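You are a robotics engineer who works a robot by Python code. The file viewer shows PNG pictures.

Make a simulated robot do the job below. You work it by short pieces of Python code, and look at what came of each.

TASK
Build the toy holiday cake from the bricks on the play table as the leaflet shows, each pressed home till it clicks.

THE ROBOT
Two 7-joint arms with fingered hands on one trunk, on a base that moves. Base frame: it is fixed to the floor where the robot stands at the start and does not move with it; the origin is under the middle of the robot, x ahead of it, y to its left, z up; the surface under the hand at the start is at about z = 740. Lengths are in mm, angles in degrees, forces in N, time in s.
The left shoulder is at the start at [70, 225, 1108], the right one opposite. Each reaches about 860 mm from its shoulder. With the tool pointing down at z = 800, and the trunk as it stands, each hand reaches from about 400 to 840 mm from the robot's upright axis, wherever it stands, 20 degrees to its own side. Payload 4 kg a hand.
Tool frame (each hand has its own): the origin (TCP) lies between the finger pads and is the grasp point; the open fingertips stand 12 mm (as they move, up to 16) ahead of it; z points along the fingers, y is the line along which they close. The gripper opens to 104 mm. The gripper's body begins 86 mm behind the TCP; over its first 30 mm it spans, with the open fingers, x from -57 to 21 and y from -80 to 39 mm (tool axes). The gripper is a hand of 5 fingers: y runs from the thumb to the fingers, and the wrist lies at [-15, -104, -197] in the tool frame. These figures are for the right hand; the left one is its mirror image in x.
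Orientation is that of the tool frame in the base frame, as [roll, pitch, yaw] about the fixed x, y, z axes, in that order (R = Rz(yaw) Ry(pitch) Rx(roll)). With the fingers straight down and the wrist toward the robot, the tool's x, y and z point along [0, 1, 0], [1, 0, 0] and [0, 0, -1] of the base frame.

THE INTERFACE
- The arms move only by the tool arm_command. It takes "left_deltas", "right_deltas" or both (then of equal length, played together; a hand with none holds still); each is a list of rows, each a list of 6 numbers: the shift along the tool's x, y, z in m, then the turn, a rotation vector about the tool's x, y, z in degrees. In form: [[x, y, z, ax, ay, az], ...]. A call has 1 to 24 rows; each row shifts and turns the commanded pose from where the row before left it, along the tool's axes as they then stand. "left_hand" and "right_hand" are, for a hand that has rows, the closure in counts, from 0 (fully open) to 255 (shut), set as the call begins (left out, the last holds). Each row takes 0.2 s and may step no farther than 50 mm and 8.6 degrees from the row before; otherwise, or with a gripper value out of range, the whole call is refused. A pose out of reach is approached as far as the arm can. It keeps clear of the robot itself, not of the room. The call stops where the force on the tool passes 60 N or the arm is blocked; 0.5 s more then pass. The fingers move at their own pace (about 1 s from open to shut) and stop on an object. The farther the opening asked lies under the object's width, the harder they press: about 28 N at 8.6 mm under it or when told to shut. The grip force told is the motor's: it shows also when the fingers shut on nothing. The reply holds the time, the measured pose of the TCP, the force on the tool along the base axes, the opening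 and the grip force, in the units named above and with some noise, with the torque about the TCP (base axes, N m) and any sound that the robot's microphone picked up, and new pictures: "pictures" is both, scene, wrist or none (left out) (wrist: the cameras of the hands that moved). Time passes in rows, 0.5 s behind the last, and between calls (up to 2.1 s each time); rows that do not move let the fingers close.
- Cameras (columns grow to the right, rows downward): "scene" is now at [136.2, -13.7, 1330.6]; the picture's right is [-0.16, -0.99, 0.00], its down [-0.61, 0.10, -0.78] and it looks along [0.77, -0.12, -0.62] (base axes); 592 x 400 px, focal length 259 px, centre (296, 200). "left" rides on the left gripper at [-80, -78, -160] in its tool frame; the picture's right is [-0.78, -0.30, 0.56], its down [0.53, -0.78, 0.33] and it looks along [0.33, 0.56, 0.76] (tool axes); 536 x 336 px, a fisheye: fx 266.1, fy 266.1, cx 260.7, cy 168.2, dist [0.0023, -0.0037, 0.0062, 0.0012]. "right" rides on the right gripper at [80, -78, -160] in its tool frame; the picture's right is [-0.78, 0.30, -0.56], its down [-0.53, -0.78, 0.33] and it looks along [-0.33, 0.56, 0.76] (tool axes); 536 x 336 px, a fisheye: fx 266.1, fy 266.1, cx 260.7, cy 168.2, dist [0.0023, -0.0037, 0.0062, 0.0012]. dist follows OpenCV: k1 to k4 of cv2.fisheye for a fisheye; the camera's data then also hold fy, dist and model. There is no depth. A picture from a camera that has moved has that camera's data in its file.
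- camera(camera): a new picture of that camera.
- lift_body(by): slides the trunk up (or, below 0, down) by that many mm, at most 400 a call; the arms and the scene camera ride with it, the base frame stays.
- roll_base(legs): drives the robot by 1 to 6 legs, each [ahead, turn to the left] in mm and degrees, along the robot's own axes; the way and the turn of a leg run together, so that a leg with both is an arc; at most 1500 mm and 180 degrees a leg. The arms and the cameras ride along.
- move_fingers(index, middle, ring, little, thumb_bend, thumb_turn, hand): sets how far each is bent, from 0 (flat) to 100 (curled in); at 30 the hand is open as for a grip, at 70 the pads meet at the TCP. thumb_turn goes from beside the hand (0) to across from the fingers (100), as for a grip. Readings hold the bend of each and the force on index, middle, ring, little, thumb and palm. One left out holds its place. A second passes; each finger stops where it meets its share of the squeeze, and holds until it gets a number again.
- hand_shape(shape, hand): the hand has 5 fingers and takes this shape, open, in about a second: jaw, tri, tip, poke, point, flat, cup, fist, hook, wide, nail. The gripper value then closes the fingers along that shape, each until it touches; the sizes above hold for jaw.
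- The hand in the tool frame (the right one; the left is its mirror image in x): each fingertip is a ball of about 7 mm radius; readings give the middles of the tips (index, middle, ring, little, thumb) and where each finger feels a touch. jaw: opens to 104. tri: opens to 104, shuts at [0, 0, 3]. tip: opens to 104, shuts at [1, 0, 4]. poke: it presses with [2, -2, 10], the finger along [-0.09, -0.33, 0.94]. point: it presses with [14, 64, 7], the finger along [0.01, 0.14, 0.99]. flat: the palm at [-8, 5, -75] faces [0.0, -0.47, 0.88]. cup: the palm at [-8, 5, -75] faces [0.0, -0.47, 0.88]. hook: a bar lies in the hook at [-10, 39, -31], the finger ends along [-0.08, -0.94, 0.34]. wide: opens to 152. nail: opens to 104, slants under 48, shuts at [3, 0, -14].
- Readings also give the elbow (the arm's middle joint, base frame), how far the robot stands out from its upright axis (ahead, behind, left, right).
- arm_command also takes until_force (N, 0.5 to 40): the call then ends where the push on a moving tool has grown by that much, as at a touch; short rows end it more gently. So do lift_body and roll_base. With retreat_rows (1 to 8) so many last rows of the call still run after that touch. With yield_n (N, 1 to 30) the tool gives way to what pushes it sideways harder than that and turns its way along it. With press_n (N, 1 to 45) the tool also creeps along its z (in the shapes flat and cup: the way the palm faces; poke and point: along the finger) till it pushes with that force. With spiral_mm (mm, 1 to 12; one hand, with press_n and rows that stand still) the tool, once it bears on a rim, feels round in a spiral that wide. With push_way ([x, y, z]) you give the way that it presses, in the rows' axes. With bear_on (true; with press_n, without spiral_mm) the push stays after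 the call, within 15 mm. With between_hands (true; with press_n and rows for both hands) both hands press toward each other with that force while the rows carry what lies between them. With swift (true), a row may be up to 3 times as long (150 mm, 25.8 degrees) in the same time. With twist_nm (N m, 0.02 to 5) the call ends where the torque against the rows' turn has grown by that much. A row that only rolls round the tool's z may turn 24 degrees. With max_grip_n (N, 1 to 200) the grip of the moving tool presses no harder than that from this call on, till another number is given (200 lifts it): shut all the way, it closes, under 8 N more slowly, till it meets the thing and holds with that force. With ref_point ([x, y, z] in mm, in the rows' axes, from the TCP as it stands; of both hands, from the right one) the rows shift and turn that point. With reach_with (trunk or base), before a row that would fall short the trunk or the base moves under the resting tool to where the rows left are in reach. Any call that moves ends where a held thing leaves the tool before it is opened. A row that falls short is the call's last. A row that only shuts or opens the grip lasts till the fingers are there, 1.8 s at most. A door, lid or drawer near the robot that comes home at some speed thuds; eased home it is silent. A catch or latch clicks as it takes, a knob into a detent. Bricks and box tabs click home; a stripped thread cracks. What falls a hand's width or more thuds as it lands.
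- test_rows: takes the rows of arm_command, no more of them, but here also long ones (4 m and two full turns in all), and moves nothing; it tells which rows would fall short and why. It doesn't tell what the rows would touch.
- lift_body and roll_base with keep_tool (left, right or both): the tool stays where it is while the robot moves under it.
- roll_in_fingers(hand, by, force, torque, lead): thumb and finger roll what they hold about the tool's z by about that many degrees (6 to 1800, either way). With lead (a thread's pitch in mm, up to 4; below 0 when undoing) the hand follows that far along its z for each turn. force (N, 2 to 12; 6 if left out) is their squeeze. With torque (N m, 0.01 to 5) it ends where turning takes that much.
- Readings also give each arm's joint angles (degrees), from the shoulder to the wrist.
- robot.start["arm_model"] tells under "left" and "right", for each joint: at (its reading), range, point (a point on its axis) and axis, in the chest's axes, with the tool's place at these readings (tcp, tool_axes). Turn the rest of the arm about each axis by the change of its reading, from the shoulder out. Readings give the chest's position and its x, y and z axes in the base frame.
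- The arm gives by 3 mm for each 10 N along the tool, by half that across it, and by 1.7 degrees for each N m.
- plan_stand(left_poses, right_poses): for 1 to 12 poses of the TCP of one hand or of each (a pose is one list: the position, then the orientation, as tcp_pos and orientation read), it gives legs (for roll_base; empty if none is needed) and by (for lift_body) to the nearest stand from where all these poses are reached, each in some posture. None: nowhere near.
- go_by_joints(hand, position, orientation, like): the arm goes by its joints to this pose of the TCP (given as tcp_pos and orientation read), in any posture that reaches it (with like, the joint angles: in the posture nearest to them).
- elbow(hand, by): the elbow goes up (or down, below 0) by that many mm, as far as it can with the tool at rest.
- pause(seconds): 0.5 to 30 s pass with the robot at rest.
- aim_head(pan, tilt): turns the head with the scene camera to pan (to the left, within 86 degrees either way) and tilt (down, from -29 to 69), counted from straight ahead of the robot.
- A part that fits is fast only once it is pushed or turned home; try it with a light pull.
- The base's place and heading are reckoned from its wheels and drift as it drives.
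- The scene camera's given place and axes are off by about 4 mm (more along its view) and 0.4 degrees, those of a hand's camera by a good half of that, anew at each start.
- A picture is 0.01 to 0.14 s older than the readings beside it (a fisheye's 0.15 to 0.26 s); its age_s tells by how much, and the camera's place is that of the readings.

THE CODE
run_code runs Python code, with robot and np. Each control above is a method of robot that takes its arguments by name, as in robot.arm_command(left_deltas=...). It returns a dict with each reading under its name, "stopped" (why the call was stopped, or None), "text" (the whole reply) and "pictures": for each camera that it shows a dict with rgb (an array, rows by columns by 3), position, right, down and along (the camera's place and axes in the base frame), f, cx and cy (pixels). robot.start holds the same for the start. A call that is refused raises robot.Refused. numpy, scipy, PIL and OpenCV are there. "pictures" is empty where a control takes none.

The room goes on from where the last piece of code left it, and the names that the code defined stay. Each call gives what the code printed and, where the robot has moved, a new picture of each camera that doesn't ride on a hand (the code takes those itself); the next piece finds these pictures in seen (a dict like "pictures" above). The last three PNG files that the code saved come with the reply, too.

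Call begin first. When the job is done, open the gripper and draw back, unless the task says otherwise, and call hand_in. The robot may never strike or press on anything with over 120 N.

Request:
begin()

```text
The code runs in /workdir/runs/start0.
clock: 0.0
left_tcp_pos: [429.4, 191.0, 947.8]
left_orientation: [-180.0, 0.0, 90.0]
left_wrist_force: [0.2, -0.3, 0.0]
left_ft_torque: [0.0, -0.02, 0.02]
left_grip_width: 103.7
left_grip_force: 0.0
left_shape: jaw
left_bend: [30.0, 30.0, 30.0, 30.0, 30.0, 97.0]
left_finger forces: [0.1, 0.0, 0.2, 0.0, 0.1, 0.1]
left_fingertips: [[-6.0, 57.7, 2.7], [10.7, 59.2, 4.3], [27.8, 60.2, 0.0], [43.8, 57.1, -18.8], [-0.2, -58.8, 2.4]]
left_joint angles: [47.3, 42.7, -31.7, 139.8, 47.0, -115.1, 57.9]
left_elbow: [264.1, 442.1, 951.2]
right_tcp_pos: [505.3, -262.7, 1007.6]
right_orientation: [179.9, 0.0, 90.1]
right_wrist_force: [0.5, -0.7, 0.5]
right_ft_torque: [-0.02, 0.0, 0.04]
right_grip_width: 103.6
right_grip_force: 0.1
right_shape: jaw
right_bend: [30.0, 30.0, 30.0, 30.0, 30.0, 97.0]
right_finger forces: [0.1, 0.0, 0.1, 0.0, 0.1, 0.1]
right_fingertips: [[6.4, 58.6, 3.1], [-10.6, 59.5, 3.5], [-27.6, 59.6, -0.5], [-43.1, 57.0, -18.7], [0.2, -59.0, 2.5]]
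right_joint angles: [51.9, 40.8, -18.0, 121.4, 48.6, -115.1, 36.6]
right_elbow: [281.9, -435.2, 965.6]
trunk travel left (down, up): [-603.0, 337.0]
robot x, y, heading: [-1.0, 2.9, 0.1]
stands out: [581.0, 270.0, 518.0, 515.0]
chest position: [-0.1, -0.6, 1106.8]
chest axes: [[1.0, 0.0, -0.0002], [0.0, 1.0, 0.0], [0.0002, 0.0, 1.0]]
head pan, tilt: [-9.0, 38.3]
at 0 s; pictures: scene
```

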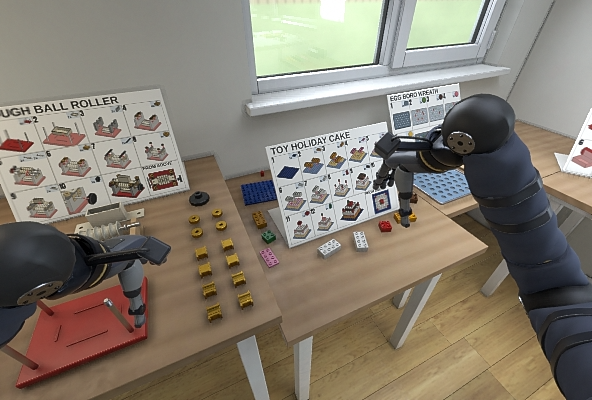

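```python
from PIL import Image
import cv2, json
print(robot.start.keys())
print(robot.start['arm_model'])
def save(p,name,s=2):
    im=Image.fromarray(np.asarray(p['rgb']).astype(np.uint8))
    im=im.resize((im.width*s,im.height*s),Image.LANCZOS); im.save(name)
for c in ['scene','left','right']:
    r=robot.camera(camera=c)
    p=r['pictures'][c]
    print({k:v for k,v in p.items() if k!='rgb'})
    save(p,c+'.png')
```

```text
dict_keys(['stopped', 'text', 'clock', 'left_tcp_pos', 'left_orientation', 'left_wrist_force', 'left_ft_torque', 'left_grip_width', 'left_grip_force', 'left_shape', 'left_bend', 'left_finger forces', 'left_fingertips', 'left_joint angles', 'left_elbow', 'right_tcp_pos', 'right_orientation', 'right_wrist_force', 'right_ft_torque', 'right_grip_width', 'right_grip_force', 'right_shape', 'right_bend', 'right_finger forces', 'right_fingertips', 'right_joint angles', 'right_elbow', 'trunk travel left (down, up)', 'robot x, y, heading', 'stands out', 'chest position', 'chest axes', 'head pan, tilt', 'pictures', 'arm_model'])
{'left': {'at': [47.29, 42.74, -31.67, 139.83, 46.98, -115.09, 57.92], 'range': [[-66.0, 170.0], [-23.0, 147.0], [-147.0, 147.0], [2.0, 144.0], [-164.0, 164.0], [-115.0, 115.0], [-172.0, 172.0]], 'point': [[69.8, 155.0, 0.1], [69.8, 225.0, 0.1], [123.3, 292.2, -49.2], [264.7, 441.3, -156.6], [297.3, 368.0, -94.8], [324.4, 206.2, 37.6], [357.5, 206.2, -6.3]], 'axis': [[0.0, -1.0, 0.0], [0.6781, 0.0, 0.735], [-0.5398, -0.6787, 0.498], [0.0685, -0.625, -0.7776], [-0.1288, 0.7674, -0.6282], [-0.6766, -0.5311, -0.5101], [-0.602, 0.0, 0.7985]], 'slides': [False, False, False, False, False, False, False], 'tcp': [428.9, 191.2, -159.7], 'tool_axes': [[0.0, 1.0, 0.0], [1.0, 0.0, 0.0002], [0.0002, 0.0, -1.0]]}, 'right': {'at': [51.89, 40.81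, -17.96, 121.37, 48.64, -115.06, 36.56], 'range': [[-66.0, 170.0], [-23.0, 147.0], [-147.0, 147.0], [2.0, 144.0], [-164.0, 164.0], [-115.0, 115.0], [-172.0, 172.0]], 'point': [[69.8, -155.0, 0.1], [69.8, -225.0, 0.1], [128.8, -289.7, -46.2], [281.3, -436.0, -141.6], [331.6, -391.2, -66.1], [400.5, -277.5, 97.5], [433.6, -277.5, 53.6]], 'axis': [[0.0, -1.0, 0.0], [-0.6171, 0.0, -0.7869], [0.5956, -0.6535, -0.4671], [-0.2989, -0.72, 0.6263], [0.3266, 0.5395, 0.7761], [0.4755, -0.8034, 0.3584], [0.6016, -0.0002, -0.7988]], 'slides': [False, False, False, False, False, False, False], 'tcp': [504.9, -262.5, -99.7], 'tool_axes': [[0.0004, 1.0, 0.0], [1.0, -0.0004, -0.0002], [-0.0002, 0.0, -1.0]]}}
{'position': array([ 136.2,  -13.7, 1330.6]), 'right': array([-0.1571, -0.9876,  0.    ]), 'down': array([-0.6128,  0.0975, -0.7842]), 'along': array([ 0.7744, -0.1232, -0.6205]), 'f': 258.8, 'cx': 296.0, 'cy': 200.0, 'age_s': 0.024}
{'position': array([ 351.2,  111.4, 1108.5]), 'right': array([-0.2967, -0.7751, -0.5578]), 'down': array([-0.7759,  0.5362, -0.3323]), 'along': array([ 0.5568,  0.3342, -0.7605]), 'f': 266.1, 'cx': 260.7, 'cy': 168.2, 'fy': 266.1, 'dist': array([ 0.0023, -0.0037,  0.0062,  0.0012]), 'model': 'fisheye', 'age_s': 0.219}
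{'position': array([ 427.3, -181.1, 1166.5]), 'right': array([ 0.2965, -0.7758,  0.557 ]), 'down': array([-0.7769, -0.5351, -0.3319]), 'along': array([ 0.5555, -0.3343, -0.7614]), 'f': 266.1, 'cx': 260.7, 'cy': 168.2, 'fy': 266.1, 'dist': array([ 0.0023, -0.0037,  0.0062,  0.0012]), 'model': 'fisheye', 'age_s': 0.188}
at 0 s; pictures: scene.png, left.png, right.png
```

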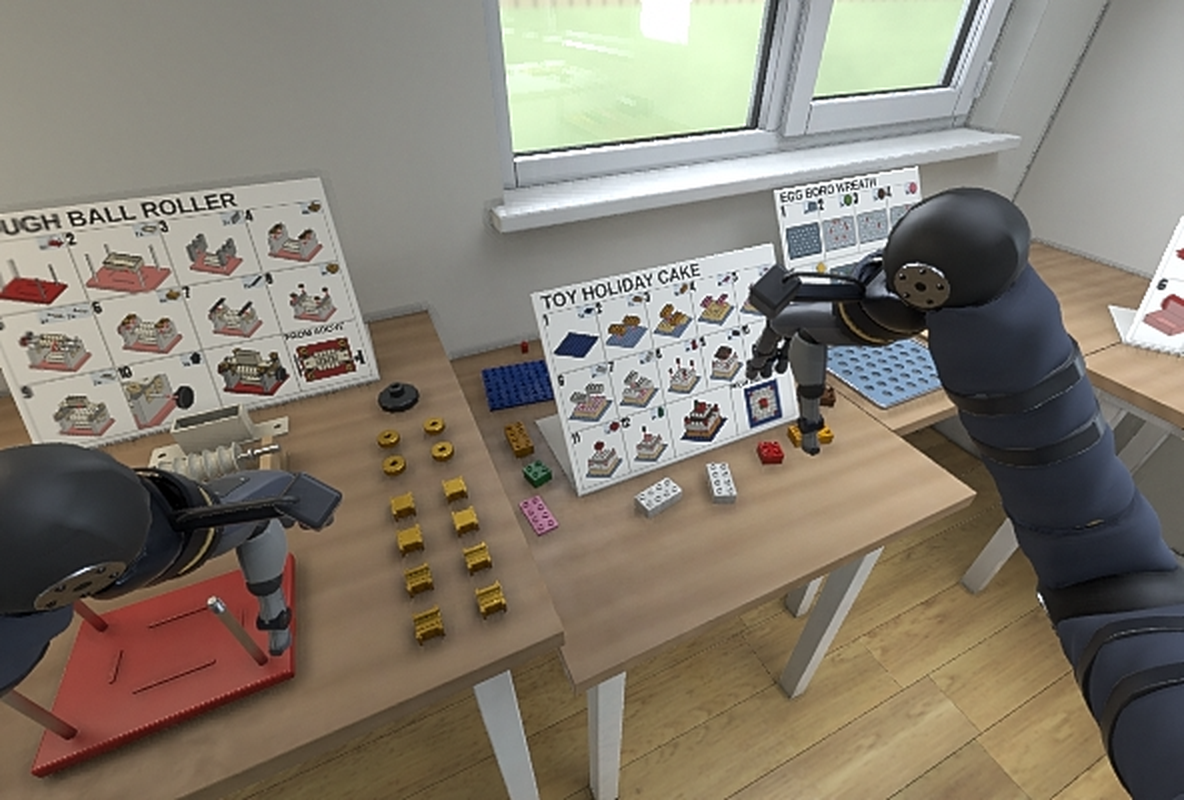

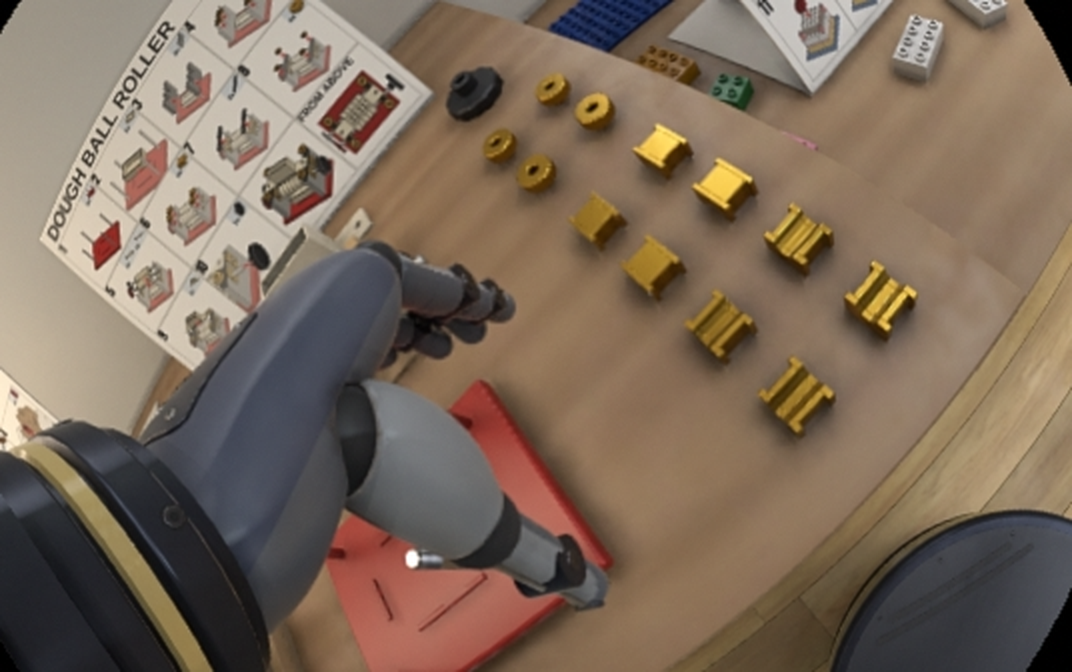

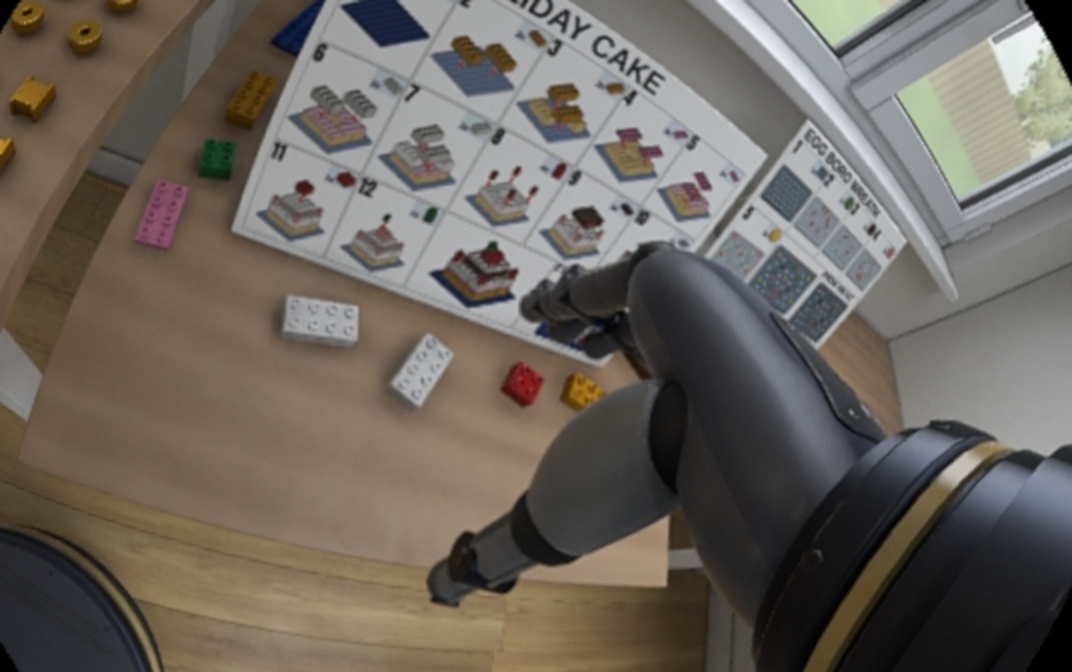

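```python
import time
from scipy.spatial.transform import Rotation as Rot
np.set_printoptions(precision=1,suppress=True,linewidth=160)
def ray(p,u,v):
    if p.get('model')=='fisheye':
        x=(u-p['cx'])/p['f']; y=(v-p['cy'])/p['fy']
        td=np.hypot(x,y); k=p['dist']; t=td
        for _ in range(10):
            t=td/(1+k[0]*t**2+k[1]*t**4+k[2]*t**6+k[3]*t**8)
        s=np.sin(t)/td if td>1e-9 else 1
        d=np.array([x*s,y*s,np.cos(t)])
    else:
        d=np.array([(u-p['cx'])/p['f'],(v-p['cy'])/p['f'],1.]); d/=np.linalg.norm(d)
    return d[0]*np.array(p['right'])+d[1]*np.array(p['down'])+d[2]*np.array(p['along'])
def proj(p,X):
    X=np.asarray(X,float); d=X-np.array(p['position'])
    x=d@np.array(p['right']); y=d@np.array(p['down']); z=d@np.array(p['along'])
    if p.get('model')=='fisheye':
        r=np.hypot(x,y); t=np.arctan2(r,z); k=p['dist']
        td=t*(1+k[0]*t**2+k[1]*t**4+k[2]*t**6+k[3]*t**8)
        s=td/np.maximum(r,1e-9)
        return np.stack([p['cx']+p['f']*x*s,p['cy']+p['fy']*y*s],-1)
    return np.stack([p['cx']+p['f']*x/z,p['cy']+p['f']*y/z],-1)
def onz(p,u,v,z):
    d=ray(p,u,v); o=np.array(p['position']); return o+d*(z-o[2])/d[2]
def tri(*obs):
    A=np.zeros((3,3)); b=np.zeros(3)
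    for p,u,v in obs:
        d=ray(p,u,v); M=np.eye(3)-np.outer(d,d); A+=M; b+=M@np.array(p['position'])
    X=np.linalg.solve(A,b)
    return X,[float(np.linalg.norm(proj(p,X)-[u,v]).round(1)) for p,u,v in obs]
def cam(c): return robot.camera(camera=c)['pictures'][c]
S0=cam('scene');L0=cam('left');R0=cam('right')
for n,s,r in [('leaf BL',(580,495),(233,230)),('pink',(538,515),(162,214)),('green',(537,470),(217,157)),('w1',(659,494),(320,317)),('w2',(721,480),(423,369)),('red',(770,449),(523,382)),('tab corner',(975,493),(667,585)),('tabL',(577,690),(20,460)),('leafTR',(772,243),(766,157))]:
    print(n,tri((S0,s[0]/2,s[1]/2),(R0,r[0]/2,r[1]/2)))
for n,s in [('Lt corner',(563,633)),('Lt back',(428,308))]:
    print(n,onz(S0,s[0]/2,s[1]/2,740))
```

```text
leaf BL (array([651.5, -75.6, 742.4]), [1.0, 1.7])
pink (array([627.2, -11.4, 737.5]), [0.8, 1.3])
green (array([698.7, -17.5, 754.6]), [0.2, 0.5])
w1 (array([ 620.4, -186. ,  759.7]), [1.3, 2.2])
w2 (array([ 635.7, -286.7,  754.3]), [1.0, 1.6])
red (array([ 672.9, -377.2,  768.9]), [1.1, 1.8])
tab corner (array([ 566.3, -668.2,  730.9]), [1.0, 1.2])
tabL (array([389.7, -32.8, 722.2]), [2.3, 3.4])
leafTR (array([ 940.5, -453.9,  989.6]), [0.4, 0.6])
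Lt corner [444.  -28.2 740. ]
Lt back [1281.6  197.9  740. ]
at 0 s; pictures: none, as the robot has not moved
```

```python
ST={}
def upd(r):
    global ST
    ST=r; return r
def RofO(o): return Rot.from_euler('xyz',o,degrees=True).as_matrix()
def OofR(R): return Rot.from_matrix(R).as_euler('xyz',degrees=True)
def state():
    return upd(robot.camera(camera='scene'))
r=state(); print(r.keys())
r=upd(robot.lift_body(by=300)); print(r['text'])
r=upd(robot.aim_head(pan=-15,tilt=50)); save(r['pictures']['scene'],'scene.png',3)
save(cam('right'),'right.png');
```

```text
dict_keys(['stopped', 'text', 'taken', 'pictures'])
clock: 4.2
left_tcp_pos: [430.1, 190.8, 1246.1]
left_orientation: [-179.9, 0.0, 90.0]
left_wrist_force: [-0.1, -0.6, 0.6]
left_ft_torque: [0.0, 0.02, 0.03]
left_grip_width: 103.7
left_grip_force: 0.1
left_shape: jaw
left_bend: [30.0, 30.0, 30.0, 30.0, 30.0, 97.0]
left_finger forces: [0.0, 0.1, 0.0, 0.1, 0.0, 0.0]
left_fingertips: [[-6.0, 57.7, 2.7], [10.7, 59.2, 4.3], [27.8, 60.2, 0.0], [43.8, 57.1, -18.8], [-0.2, -58.8, 2.4]]
left_joint angles: [47.7, 42.6, -31.7, 139.7, 47.2, -115.3, 58.0]
left_elbow: [265.0, 439.8, 1247.1]
right_tcp_pos: [505.8, -261.9, 1306.0]
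right_orientation: [-180.0, 0.0, 90.1]
right_wrist_force: [-0.4, 0.0, -0.4]
right_ft_torque: [-0.01, -0.02, -0.02]
right_grip_width: 103.6
right_grip_force: 0.0
right_shape: jaw
right_bend: [30.0, 30.0, 30.0, 30.0, 30.0, 97.0]
right_finger forces: [0.0, 0.0, 0.0, 0.1, 0.0, 0.1]
right_fingertips: [[6.4, 58.6, 3.1], [-10.6, 59.5, 3.5], [-27.6, 59.6, -0.5], [-43.1, 57.0, -18.7], [0.2, -59.0, 2.5]]
right_joint angles: [52.1, 40.7, -17.9, 121.3, 48.6, -115.2, 36.5]
right_elbow: [283.1, -434.4, 1266.2]
trunk travel left (down, up): [-903.0, 37.0]
robot x, y, heading: [-1.0, 2.9, 0.1]
stands out: [582.0, 270.0, 518.0, 515.0]
chest position: [0.6, -0.0, 1405.1]
chest axes: [[1.0, 0.0, -0.0006], [0.0, 1.0, 0.0001], [0.0006, -0.0001, 1.0]]
head pan, tilt: [-9.0, 38.3]
at 5 s; pictures: scene, scene.png, right.png
```

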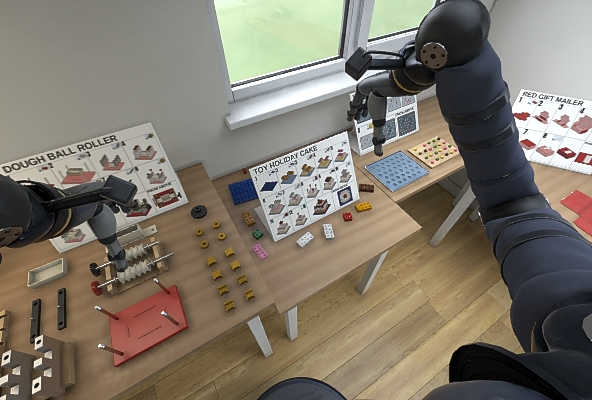

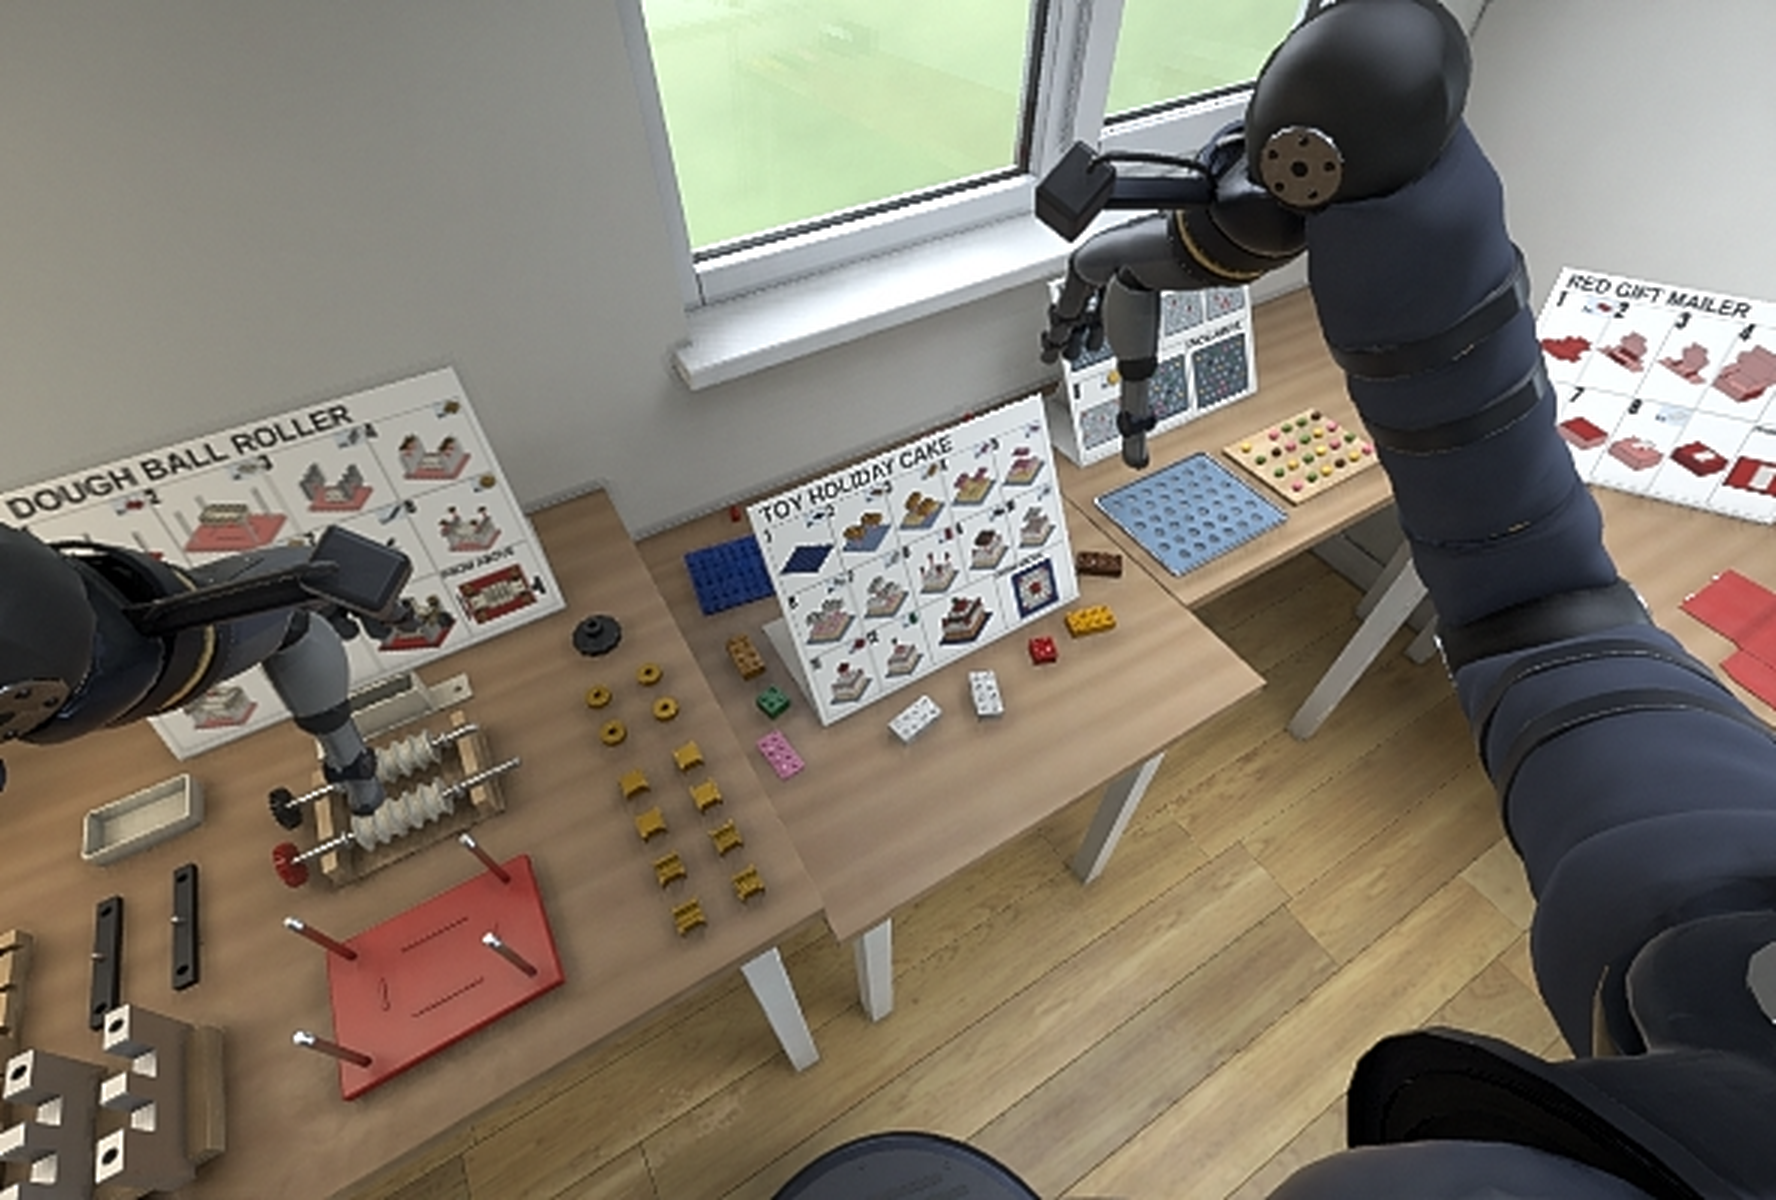

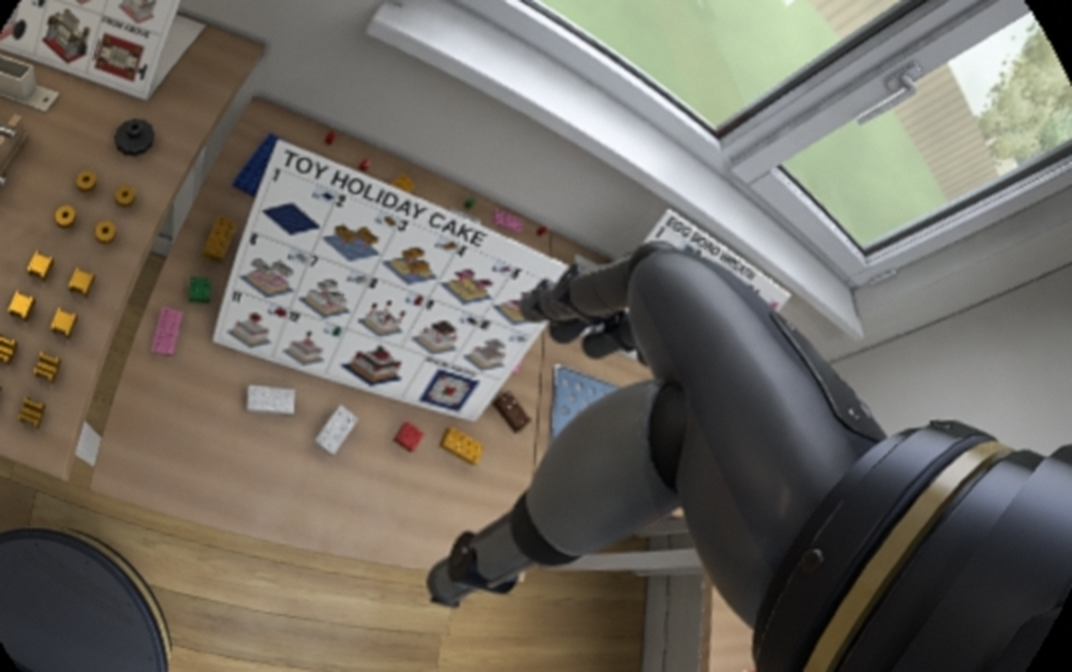

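```python
S1=cam('scene');R1=cam('right')
def T(n,*o): print(n,tri(*o))
T('sill front L',(S0,493/2,208/2),(S1,672/3,352/3),(R1,370/2,22/2))
T('sill front L low',(S0,498/2,232/2),(S1,693/3,390/3),(R1,367/2,35/2))
T('leaf TL',(S0,531/2,293/2),(S1,747/3,505/3),(R1,278/2,139/2))
T('leaf TR',(S0,772/2,243/2),(S1,1041/3,393/3),(R0,766/2,157/2))
T('leaf BL',(S0,580/2,495/2),(S1,826/3,726/3),(R1,214/2,341/2),(R0,233/2,230/2))
T('leaf BR',(S1,1080/3,596/3),(R1,474/2,421/2),(R0,603/2,366/2))
T('leaf foot',(S0,537/2,420/2),(S1,763/3,627/3))
T('tab FR',(S0,975/2,493/2),(S1,1265/3,684/3),(R0,667/2,585/2))
T('tab FL',(S0,575/2,688/2),(S1,838/3,940/3),(R0,20/2,460/2),(R1,91/2,486/2))
T('Ltab FR',(S0,563/2,633/2),(S1,822/3,905/3),(R1,68/2,478/2))
T('Ltab BR',(S0,428/2,308/2),(S1,606/3,487/3),(R1,264/2,44/2))
print('tab BL',onz(R1,253/2,98/2,740))
print('tab BR',onz(R1,552/2,232/2,740))
for n,u,v in [('r1',330,137),('r2',365,164),('y',403,182),('g',469,203),('p',508,218),('r3',542,230)]:
    print(n,onz(R1,u/2,v/2,750))
```

```text
sill front L (array([1051.2,   11.4, 1036.1]), [0.7, 4.2, 6.1])
sill front L low (array([1055.1,    4.4,  992.1]), [1.5, 0.8, 1.3])
leaf TL (array([ 797.7,  -32.5, 1001.9]), [0.4, 0.4, 1.0])
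leaf TR (array([ 913.1, -439.7,  999.9]), [0.7, 0.3, 1.0])
leaf BL (array([653.5, -75.2, 738. ]), [0.9, 1.5, 1.6, 2.0])
leaf BR (array([ 765.3, -477.4,  742.6]), [1.3, 1.3, 1.1])
leaf foot (array([815. , -25.3, 755.2]), [0.4, 0.3])
tab FR (array([ 564.7, -667.6,  730.7]), [1.2, 0.7, 1.1])
tab FL (array([393.1, -31.2, 720.1]), [2.3, 1.2, 2.0, 2.8])
Ltab FR (array([394.1, -24.6, 835.4]), [0.7, 0.5, 1.0])
Ltab BR (array([1052.5,  156.1,  858.8]), [0.2, 1.3, 1.9])
tab BL [1054.8  147.1  740. ]
tab BR [1225.8 -479.9  740. ]
r1 [1072.1  -16.1  750. ]
r2 [1066.8  -97.5  750. ]
y [1083.7 -172.1  750. ]
g [1138.2 -296.4  750. ]
p [1168.8 -378.2  750. ]
r3 [1201.  -453.7  750. ]
at 5 s; pictures: none, as the robot has not moved
```

```python
r=upd(robot.aim_head(pan=-60,tilt=55)); A=r['pictures']['scene']; save(A,'a.png',2)
r=upd(robot.aim_head(pan=0,tilt=69)); B=r['pictures']['scene']; save(B,'b.png',2)
r=upd(robot.aim_head(pan=-86,tilt=35)); C=r['pictures']['scene']; save(C,'c.png',2)
```

```text
at 11 s; pictures: scene, a.png, b.png, c.png
```

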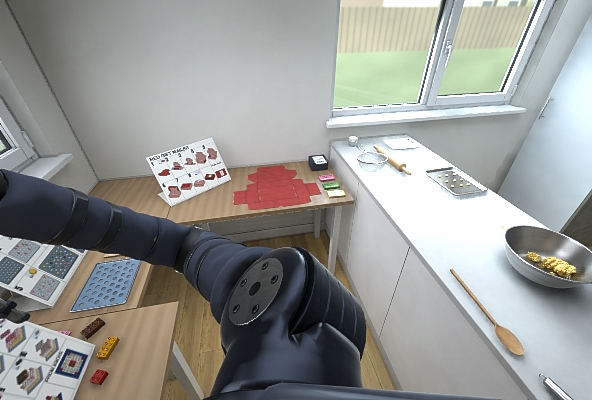

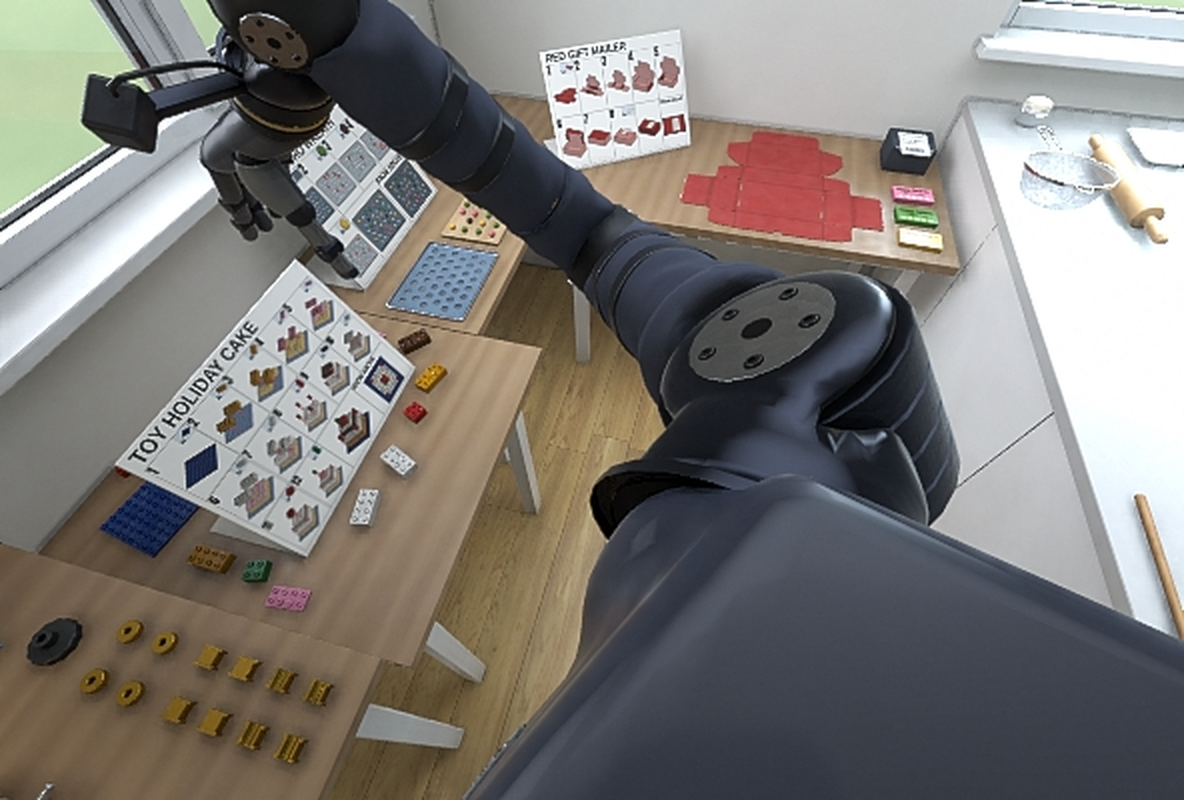

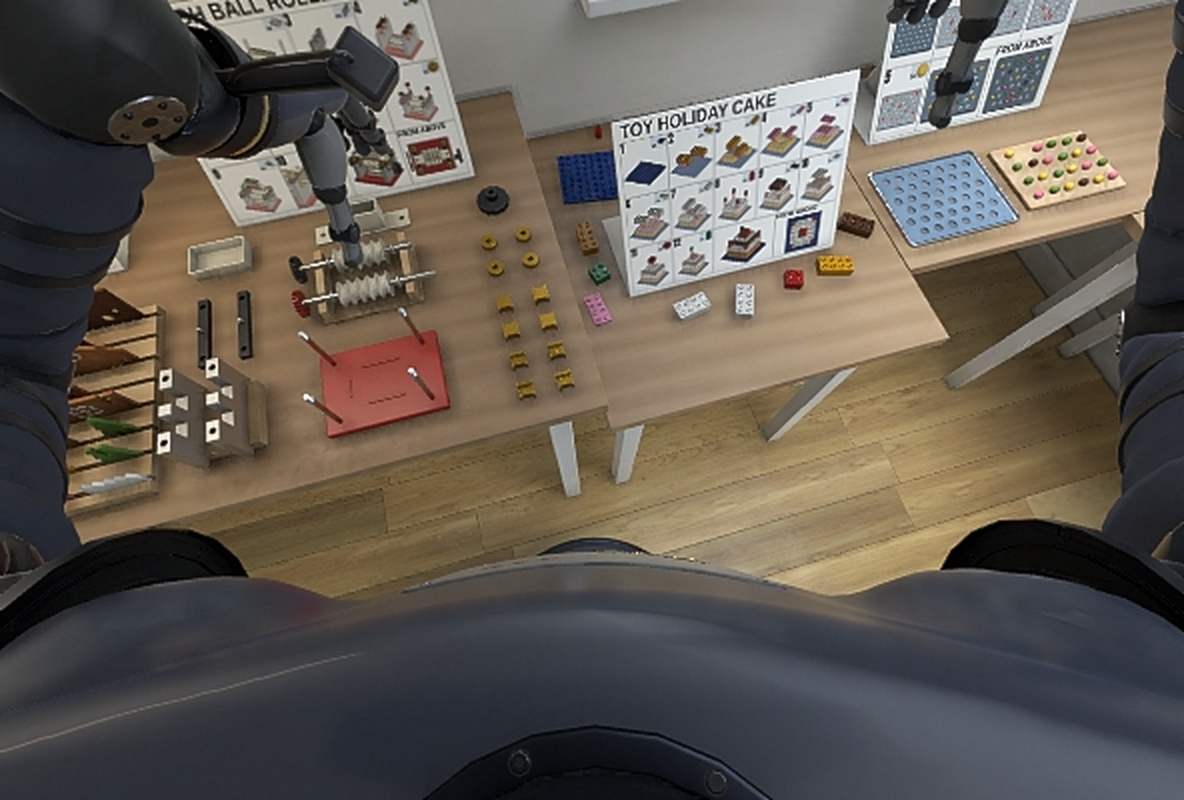

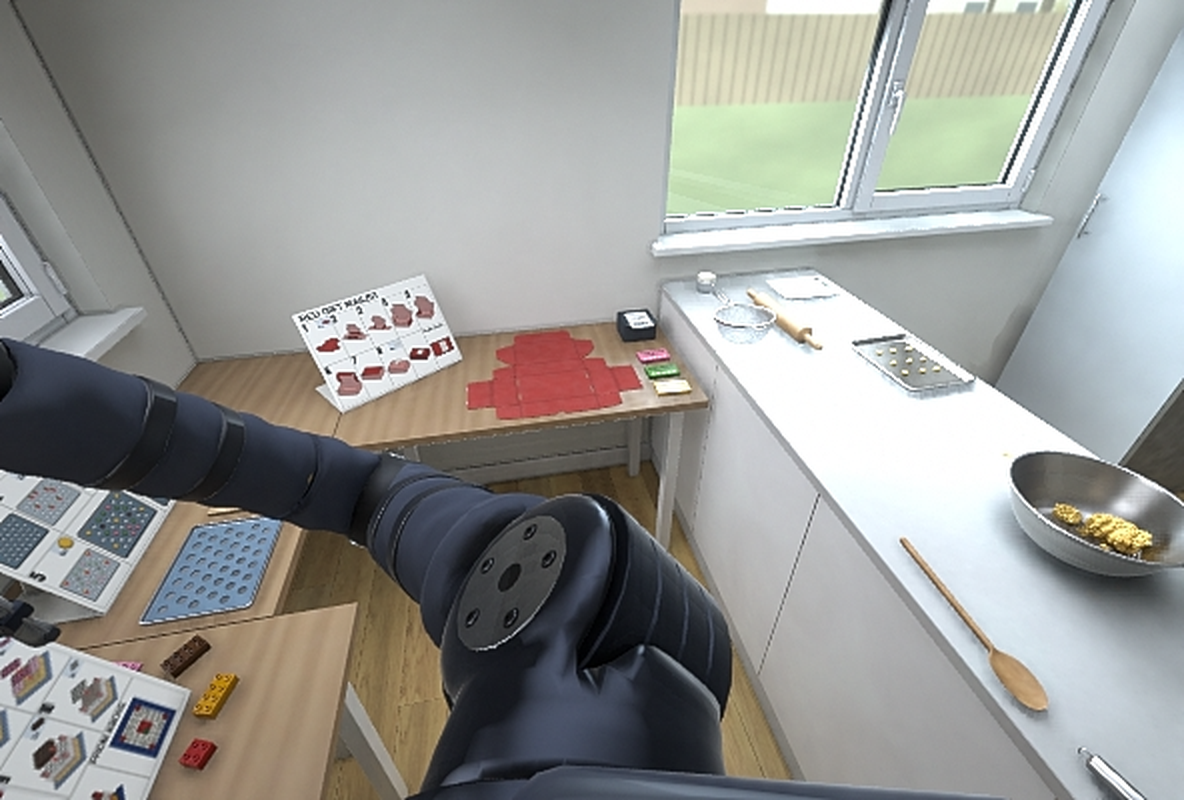

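```python
TH=np.radians(15.3); TO=np.array([398,-30,0.]); TR=Rot.from_euler('z',TH).as_matrix()
def tb(X): return TR.T@(np.asarray(X,float)-TO)
def bs(X): return TR@np.asarray(X,float)+TO
X,e=tri((A,962/2,101/2),(C,661/2,285/2)); print(X,e,tb(X))
for z in (860,900,950):
  print(z,[tb(onz(C,u/2,v/2,z)) for u,v in [(661,285),(819,492),(1085,800)]])
print([tb(onz(C,u/2,v/2,0)) for u,v in [(700,560),(790,770)]])
print([tb(onz(B,u/2,v/2,0)) for u,v in [(573,494),(622,484),(770,440),(950,386)]])
print(tb([0,0,0]))
```

```text
[  -62.3 -1938.5   876. ] [1.8, 1.4] [ -947.6 -1719.4   876. ]
860 [array([ -965.1, -1741.7,   860. ]), array([-956.9, -629.3,  860. ]), array([-990.5,  -82.7,  860. ])]
900 [array([ -933. , -1649.9,   900. ]), array([-925.3, -595. ,  900. ]), array([-957.1,  -76.7,  900. ])]
950 [array([ -892.9, -1535.2,   950. ]), array([-885.7, -552.2,  950. ]), array([-915.4,  -69.2,  950. ])]
[array([ -995.3, -1126.3,     0. ]), array([-985.5, -424.3,    0. ])]
[array([41.8, 80. ,  0. ]), array([ 31.7, -74.3,   0. ]), array([  42.8, -571.7,    0. ]), array([   58.9, -1222.5,     0. ])]
[-376.  134.    0.]
at 11 s; pictures: none, as the robot has not moved
```

```python
r=upd(robot.aim_head(pan=0,tilt=50))
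r=upd(robot.roll_base(legs=[[0,-74.7],[464,0],[0,90],[60,0]])); print(r['text'])
save(r['pictures']['scene'],'scene.png',2)
save(cam('right'),'right.png');save(cam('left'),'left.png')
```

```text
clock: 23.6
left_tcp_pos: [557.6, -103.7, 1243.9]
left_orientation: [-179.6, 0.0, 108.4]
left_wrist_force: [0.8, 0.3, -0.7]
left_ft_torque: [-0.01, 0.01, 0.01]
left_grip_width: 103.7
left_grip_force: 0.1
left_shape: jaw
left_bend: [30.0, 30.0, 30.0, 30.0, 30.0, 97.0]
left_finger forces: [0.0, 0.1, 0.1, 0.0, 0.1, 0.0]
left_fingertips: [[-6.0, 57.7, 2.7], [10.7, 59.2, 4.3], [27.8, 60.2, 0.0], [43.8, 57.1, -18.8], [-0.2, -58.8, 2.4]]
left_joint angles: [47.6, 42.7, -31.6, 139.7, 47.3, -115.3, 57.9]
left_elbow: [314.2, 77.6, 1251.9]
right_tcp_pos: [773.0, -510.6, 1303.6]
right_orientation: [-179.6, 0.1, 108.4]
right_wrist_force: [0.8, 0.6, 0.4]
right_ft_torque: [-0.02, 0.06, 0.0]
right_grip_width: 103.6
right_grip_force: 0.1
right_shape: jaw
right_bend: [30.0, 30.0, 30.0, 30.0, 30.0, 97.0]
right_finger forces: [0.0, 0.0, 0.0, 0.0, 0.0, 0.0]
right_fingertips: [[6.4, 58.6, 3.1], [-10.6, 59.5, 3.5], [-27.6, 59.6, -0.5], [-43.1, 57.0, -18.7], [0.2, -59.0, 2.5]]
right_joint angles: [52.2, 40.6, -18.0, 121.1, 48.7, -115.3, 36.5]
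right_elbow: [609.6, -745.7, 1264.9]
trunk travel left (down, up): [-901.0, 39.0]
robot x, y, heading: [199.4, -423.8, 18.7]
stands out: [589.0, 270.0, 518.0, 514.0]
chest position: [212.4, -420.9, 1406.1]
chest axes: [[0.9487, 0.3161, -0.0061], [-0.3162, 0.9487, 0.0], [0.0057, 0.0019, 1.0]]
head pan, tilt: [0.0, 49.9]
at 24 s; pictures: scene, scene.png, right.png, left.png
```

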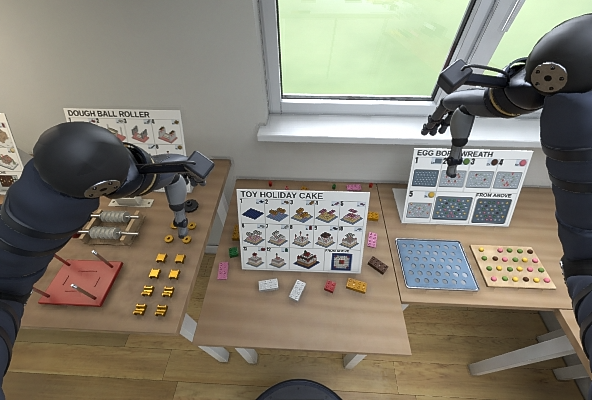

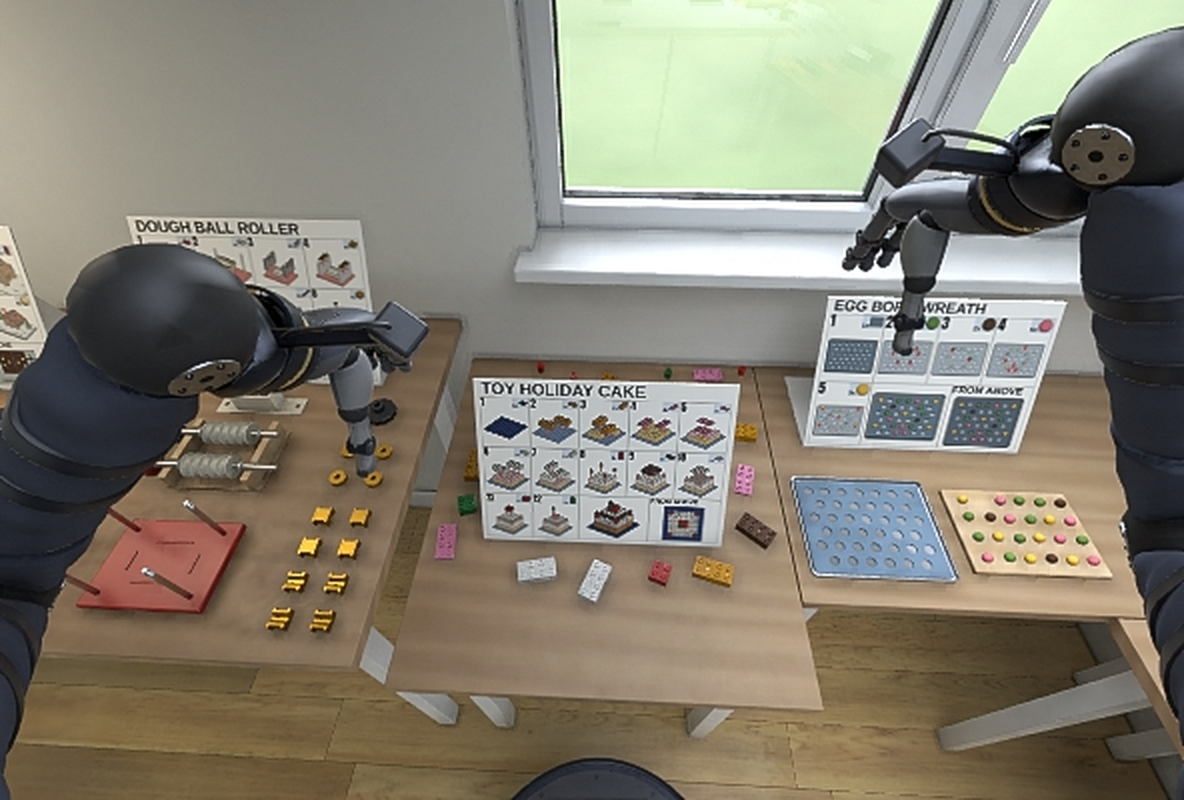

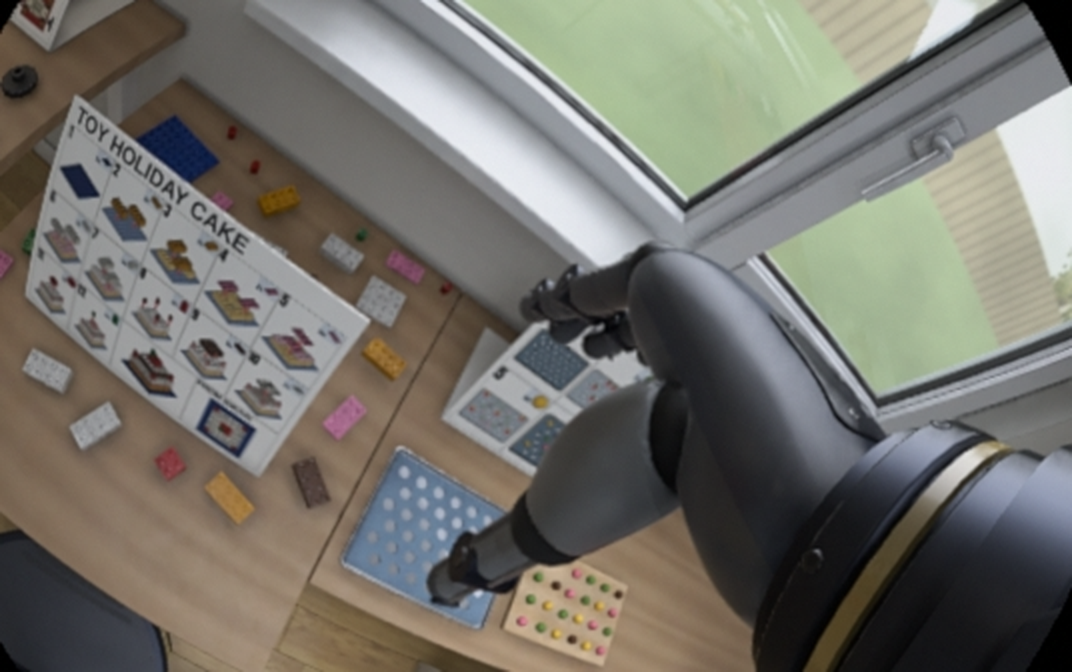

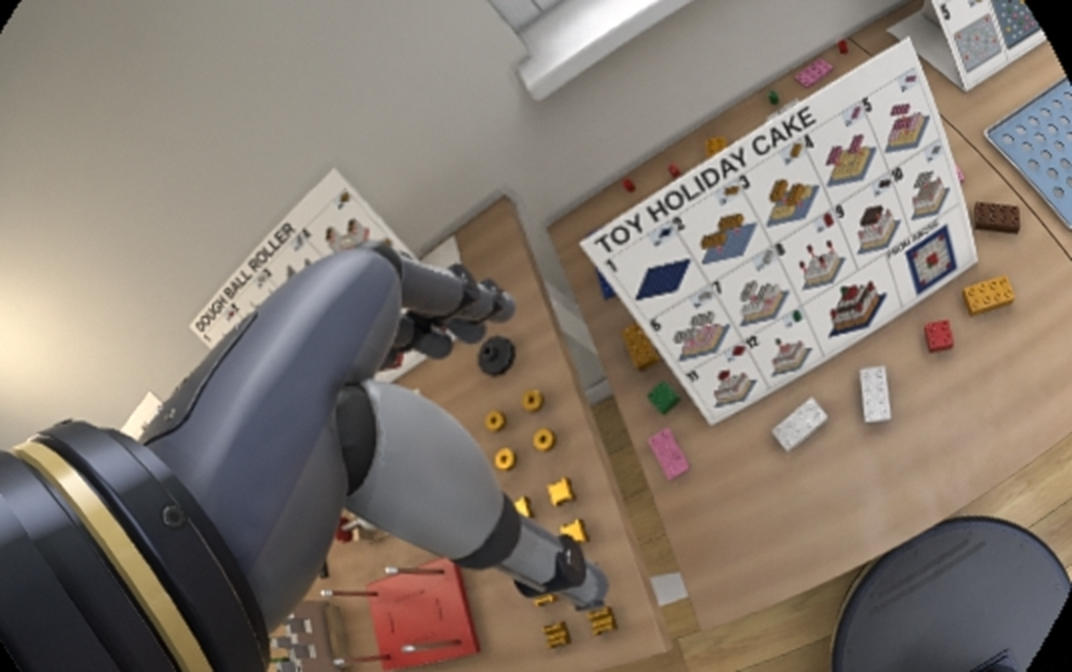

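```python
S2=cam('scene');R2=cam('right');L2=cam('left')
def T(n,*o):
    X,e=tri(*[(p,u/2,v/2) for p,u,v in o]); print(n,X,tb(X),e); return X
TL=T('leaf TL',(S2,472,378),(R2,77,94),(L2,581,241))
TRr=T('leaf TR',(S2,740,384),(R2,370,320),(L2,909,37))
BL=T('leaf BL',(S2,484,538),(R2,25,293),(L2,712,425))
BR=T('leaf BR',(S2,723,546),(R2,259,477),(L2,976,262))
T('tab BL',(S2,473,358),(R2,183,78),(L2,547,224))
T('sill',(S2,515,262),(R2,247,5),(L2,518,66))
T('sill low',(S2,516,281),(R2,252,20),(L2,536,100))
T('Ltab BR',(S2,462,319),(R2,185,25),(L2,503,192))
print(tb(onz(S2,822/2,709/2,740)),tb(onz(S2,386/2,688/2,740)))
def pose(h):
    return np.array(ST[h+'_tcp_pos'],float),RofO(ST[h+'_orientation'])
def mkrows(p0,R0,p1,R1,step=45,ang=8,nmin=1):
    w=Rot.from_matrix(R0.T@R1).as_rotvec()
    n=int(max(nmin,np.ceil(np.linalg.norm(p1-p0)/step),np.ceil(np.degrees(np.linalg.norm(w))/ang)))
    rows=[]
    for i in range(n):
        Ri=R0@Rot.from_rotvec(w*i/n).as_matrix()
        rows.append([float(x) for x in np.r_[Ri.T@(p1-p0)/n/1000,np.degrees(w)/n]])
    return rows
def brief(h):
    p,R=pose(h)
    return f"{h} tb={tb(p)} o={np.array(ST[h+'_orientation'])} F={np.array(ST[h+'_wrist_force'])} w={ST[h+'_grip_width']} g={ST[h+'_grip_force']} el={tb(ST[h+'_elbow'])} q={np.array(ST[h+'_joint angles'])} stop={ST['stopped']}"
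def test(h,p1,R1):
    p0,R0=pose(h)
    rows=mkrows(p0,R0,np.asarray(p1,float),R1,step=200,ang=30)
    return robot.test_rows(**{h+'_deltas':rows})
def move(h,p1,R1=None,step=45,ang=8,**kw):
    p0,R0=pose(h)
    if R1 is None: R1=R0
    rows=mkrows(p0,R0,np.asarray(p1,float),R1,step,ang)
    for i in range(0,len(rows),24):
        r=upd(robot.arm_command(**{h+'_deltas':rows[i:i+24]},**kw))
        if r['stopped']: print('STOPPED',r['stopped']); break
    p,R=pose(h)
    e=np.linalg.norm(p-p1); ea=np.degrees(np.linalg.norm(Rot.from_matrix(R.T@R1).as_rotvec()))
    if e>3 or ea>1.5: print('off',round(e,1),round(ea,1),r['text'][-300:])
    return r
RD=np.array([[0,1,0],[1,0,0],[0,0,-1.]]).T
def Rz(a): return Rot.from_euler('z',a,degrees=True).as_matrix()
def Rx(a): return Rot.from_euler('x',a,degrees=True).as_matrix()
def Ry(a): return Rot.from_euler('y',a,degrees=True).as_matrix()
def Rt(yaw=0,tilt=0,roll=0): return TR@Rz(yaw)@RD@Rx(tilt)@Ry(roll)
print(test('right',bs([400,-400,1250]),Rt(0,0)))
```

```text
leaf TL [814.7 -15.4 988.1] [405.8 -95.9 988.1] [1.8, 0.1, 2.8]
leaf TR [ 926.4 -425.3  994.5] [ 405.4 -520.7  994.5] [1.6, 1.6, 1.0]
leaf BL [665.4 -57.5 723.5] [250.7 -97.1 723.5] [1.8, 1.7, 1.1]
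leaf BR [ 781.9 -470.2  724.7] [ 254.2 -525.9  724.7] [2.6, 2.1, 1.4]
tab BL [1081.4  170.2  715.2] [712.   12.8 715.2] [1.2, 0.5, 1.9]
sill [1043.9   -3.3 1047.6] [ 630.  -144.7 1047.6] [2.1, 8.8, 7.5]
sill low [1093.5   31.5  962.5] [ 687.1 -124.2  962.5] [0.9, 3.3, 2.9]
Ltab BR [1068.8  168.9  849.3] [699.5  14.9 849.3] [0.9, 0.9, 2.1]
[   0.7 -649.   740. ] [ -7.8  -3.8 740. ]
{'stopped': None, 'text': 'every row is in reach\nright fingertips at the last pose, as now bent (base frame): [[937.0, -291.0, 1252.0], [943.0, -307.0, 1251.0], [947.0, -323.0, 1255.0], [949.0, -339.0, 1274.0], [826.0, -328.0, 1253.0]]', 'every row is in reach': '', 'right fingertips at the last pose, as now bent (base frame)': [[937.0, -291.0, 1252.0], [943.0, -307.0, 1251.0], [947.0, -323.0, 1255.0], [949.0, -339.0, 1274.0], [826.0, -328.0, 1253.0]], 'pictures': {}}
at 24 s; pictures: scene
```

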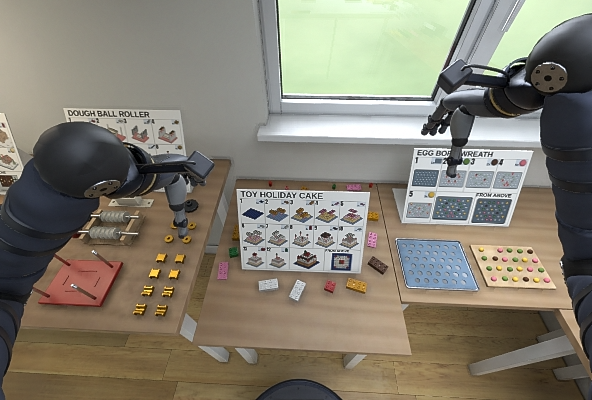

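```python
move('right',bs([500,-480,1120]),Rt(0,0)); print(brief('right'))
P1=cam('right'); save(P1,'a.png',3)
move('right',bs([500,-280,1120]),Rt(0,0)); print(brief('right'))
P2=cam('right'); save(P2,'b.png',3)
```

```text
off 7.6 0.6 z of: [40.0, -40.0]
trunk travel left (down, up): [-901.0, 39.0]
robot x, y, heading: [199.0, -423.9, 18.7]
stands out: [852.0, 270.0, 518.0, 365.0]
chest position: [203.9, -422.9, 1407.1]
chest axes: [[0.9487, 0.3161, 0.0001], [-0.3161, 0.9487, 0.0], [-0.0001, 0.0, 1.0]]
head pan, tilt: [0.0, 49.9]
right tb=[ 494.6 -477.9 1124.9] o=[179.5  -0.3 105.3] F=[-0.1  0.6 -0.5] w=103.7 g=0.1 el=[  99.1 -595.  1286.9] q=[ 66.3  13.3 -43.5  45.2  30.6 -63.8  24. ] stop=None
off 50.5 0.1 : [0.0, 0.0]
trunk travel left (down, up): [-901.0, 39.0]
robot x, y, heading: [199.0, -423.9, 18.7]
stands out: [862.0, 270.0, 517.0, 308.0]
chest position: [204.4, -423.8, 1403.6]
chest axes: [[0.9487, 0.3161, -0.0002], [-0.3161, 0.9487, 0.0002], [0.0002, -0.0001, 1.0]]
head pan, tilt: [0.0, 49.9]
right tb=[ 495.6 -330.3 1118.8] o=[-179.9    0.   105.3] F=[-0.1 -0.3 -0.5] w=103.7 g=0.0 el=[  95.8 -432.1 1371.7] q=[ 81.4 -14.7 -54.3   1.8  36.3 -48.5  26.2] stop=None
at 29 s; pictures: scene, a.png, b.png
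```

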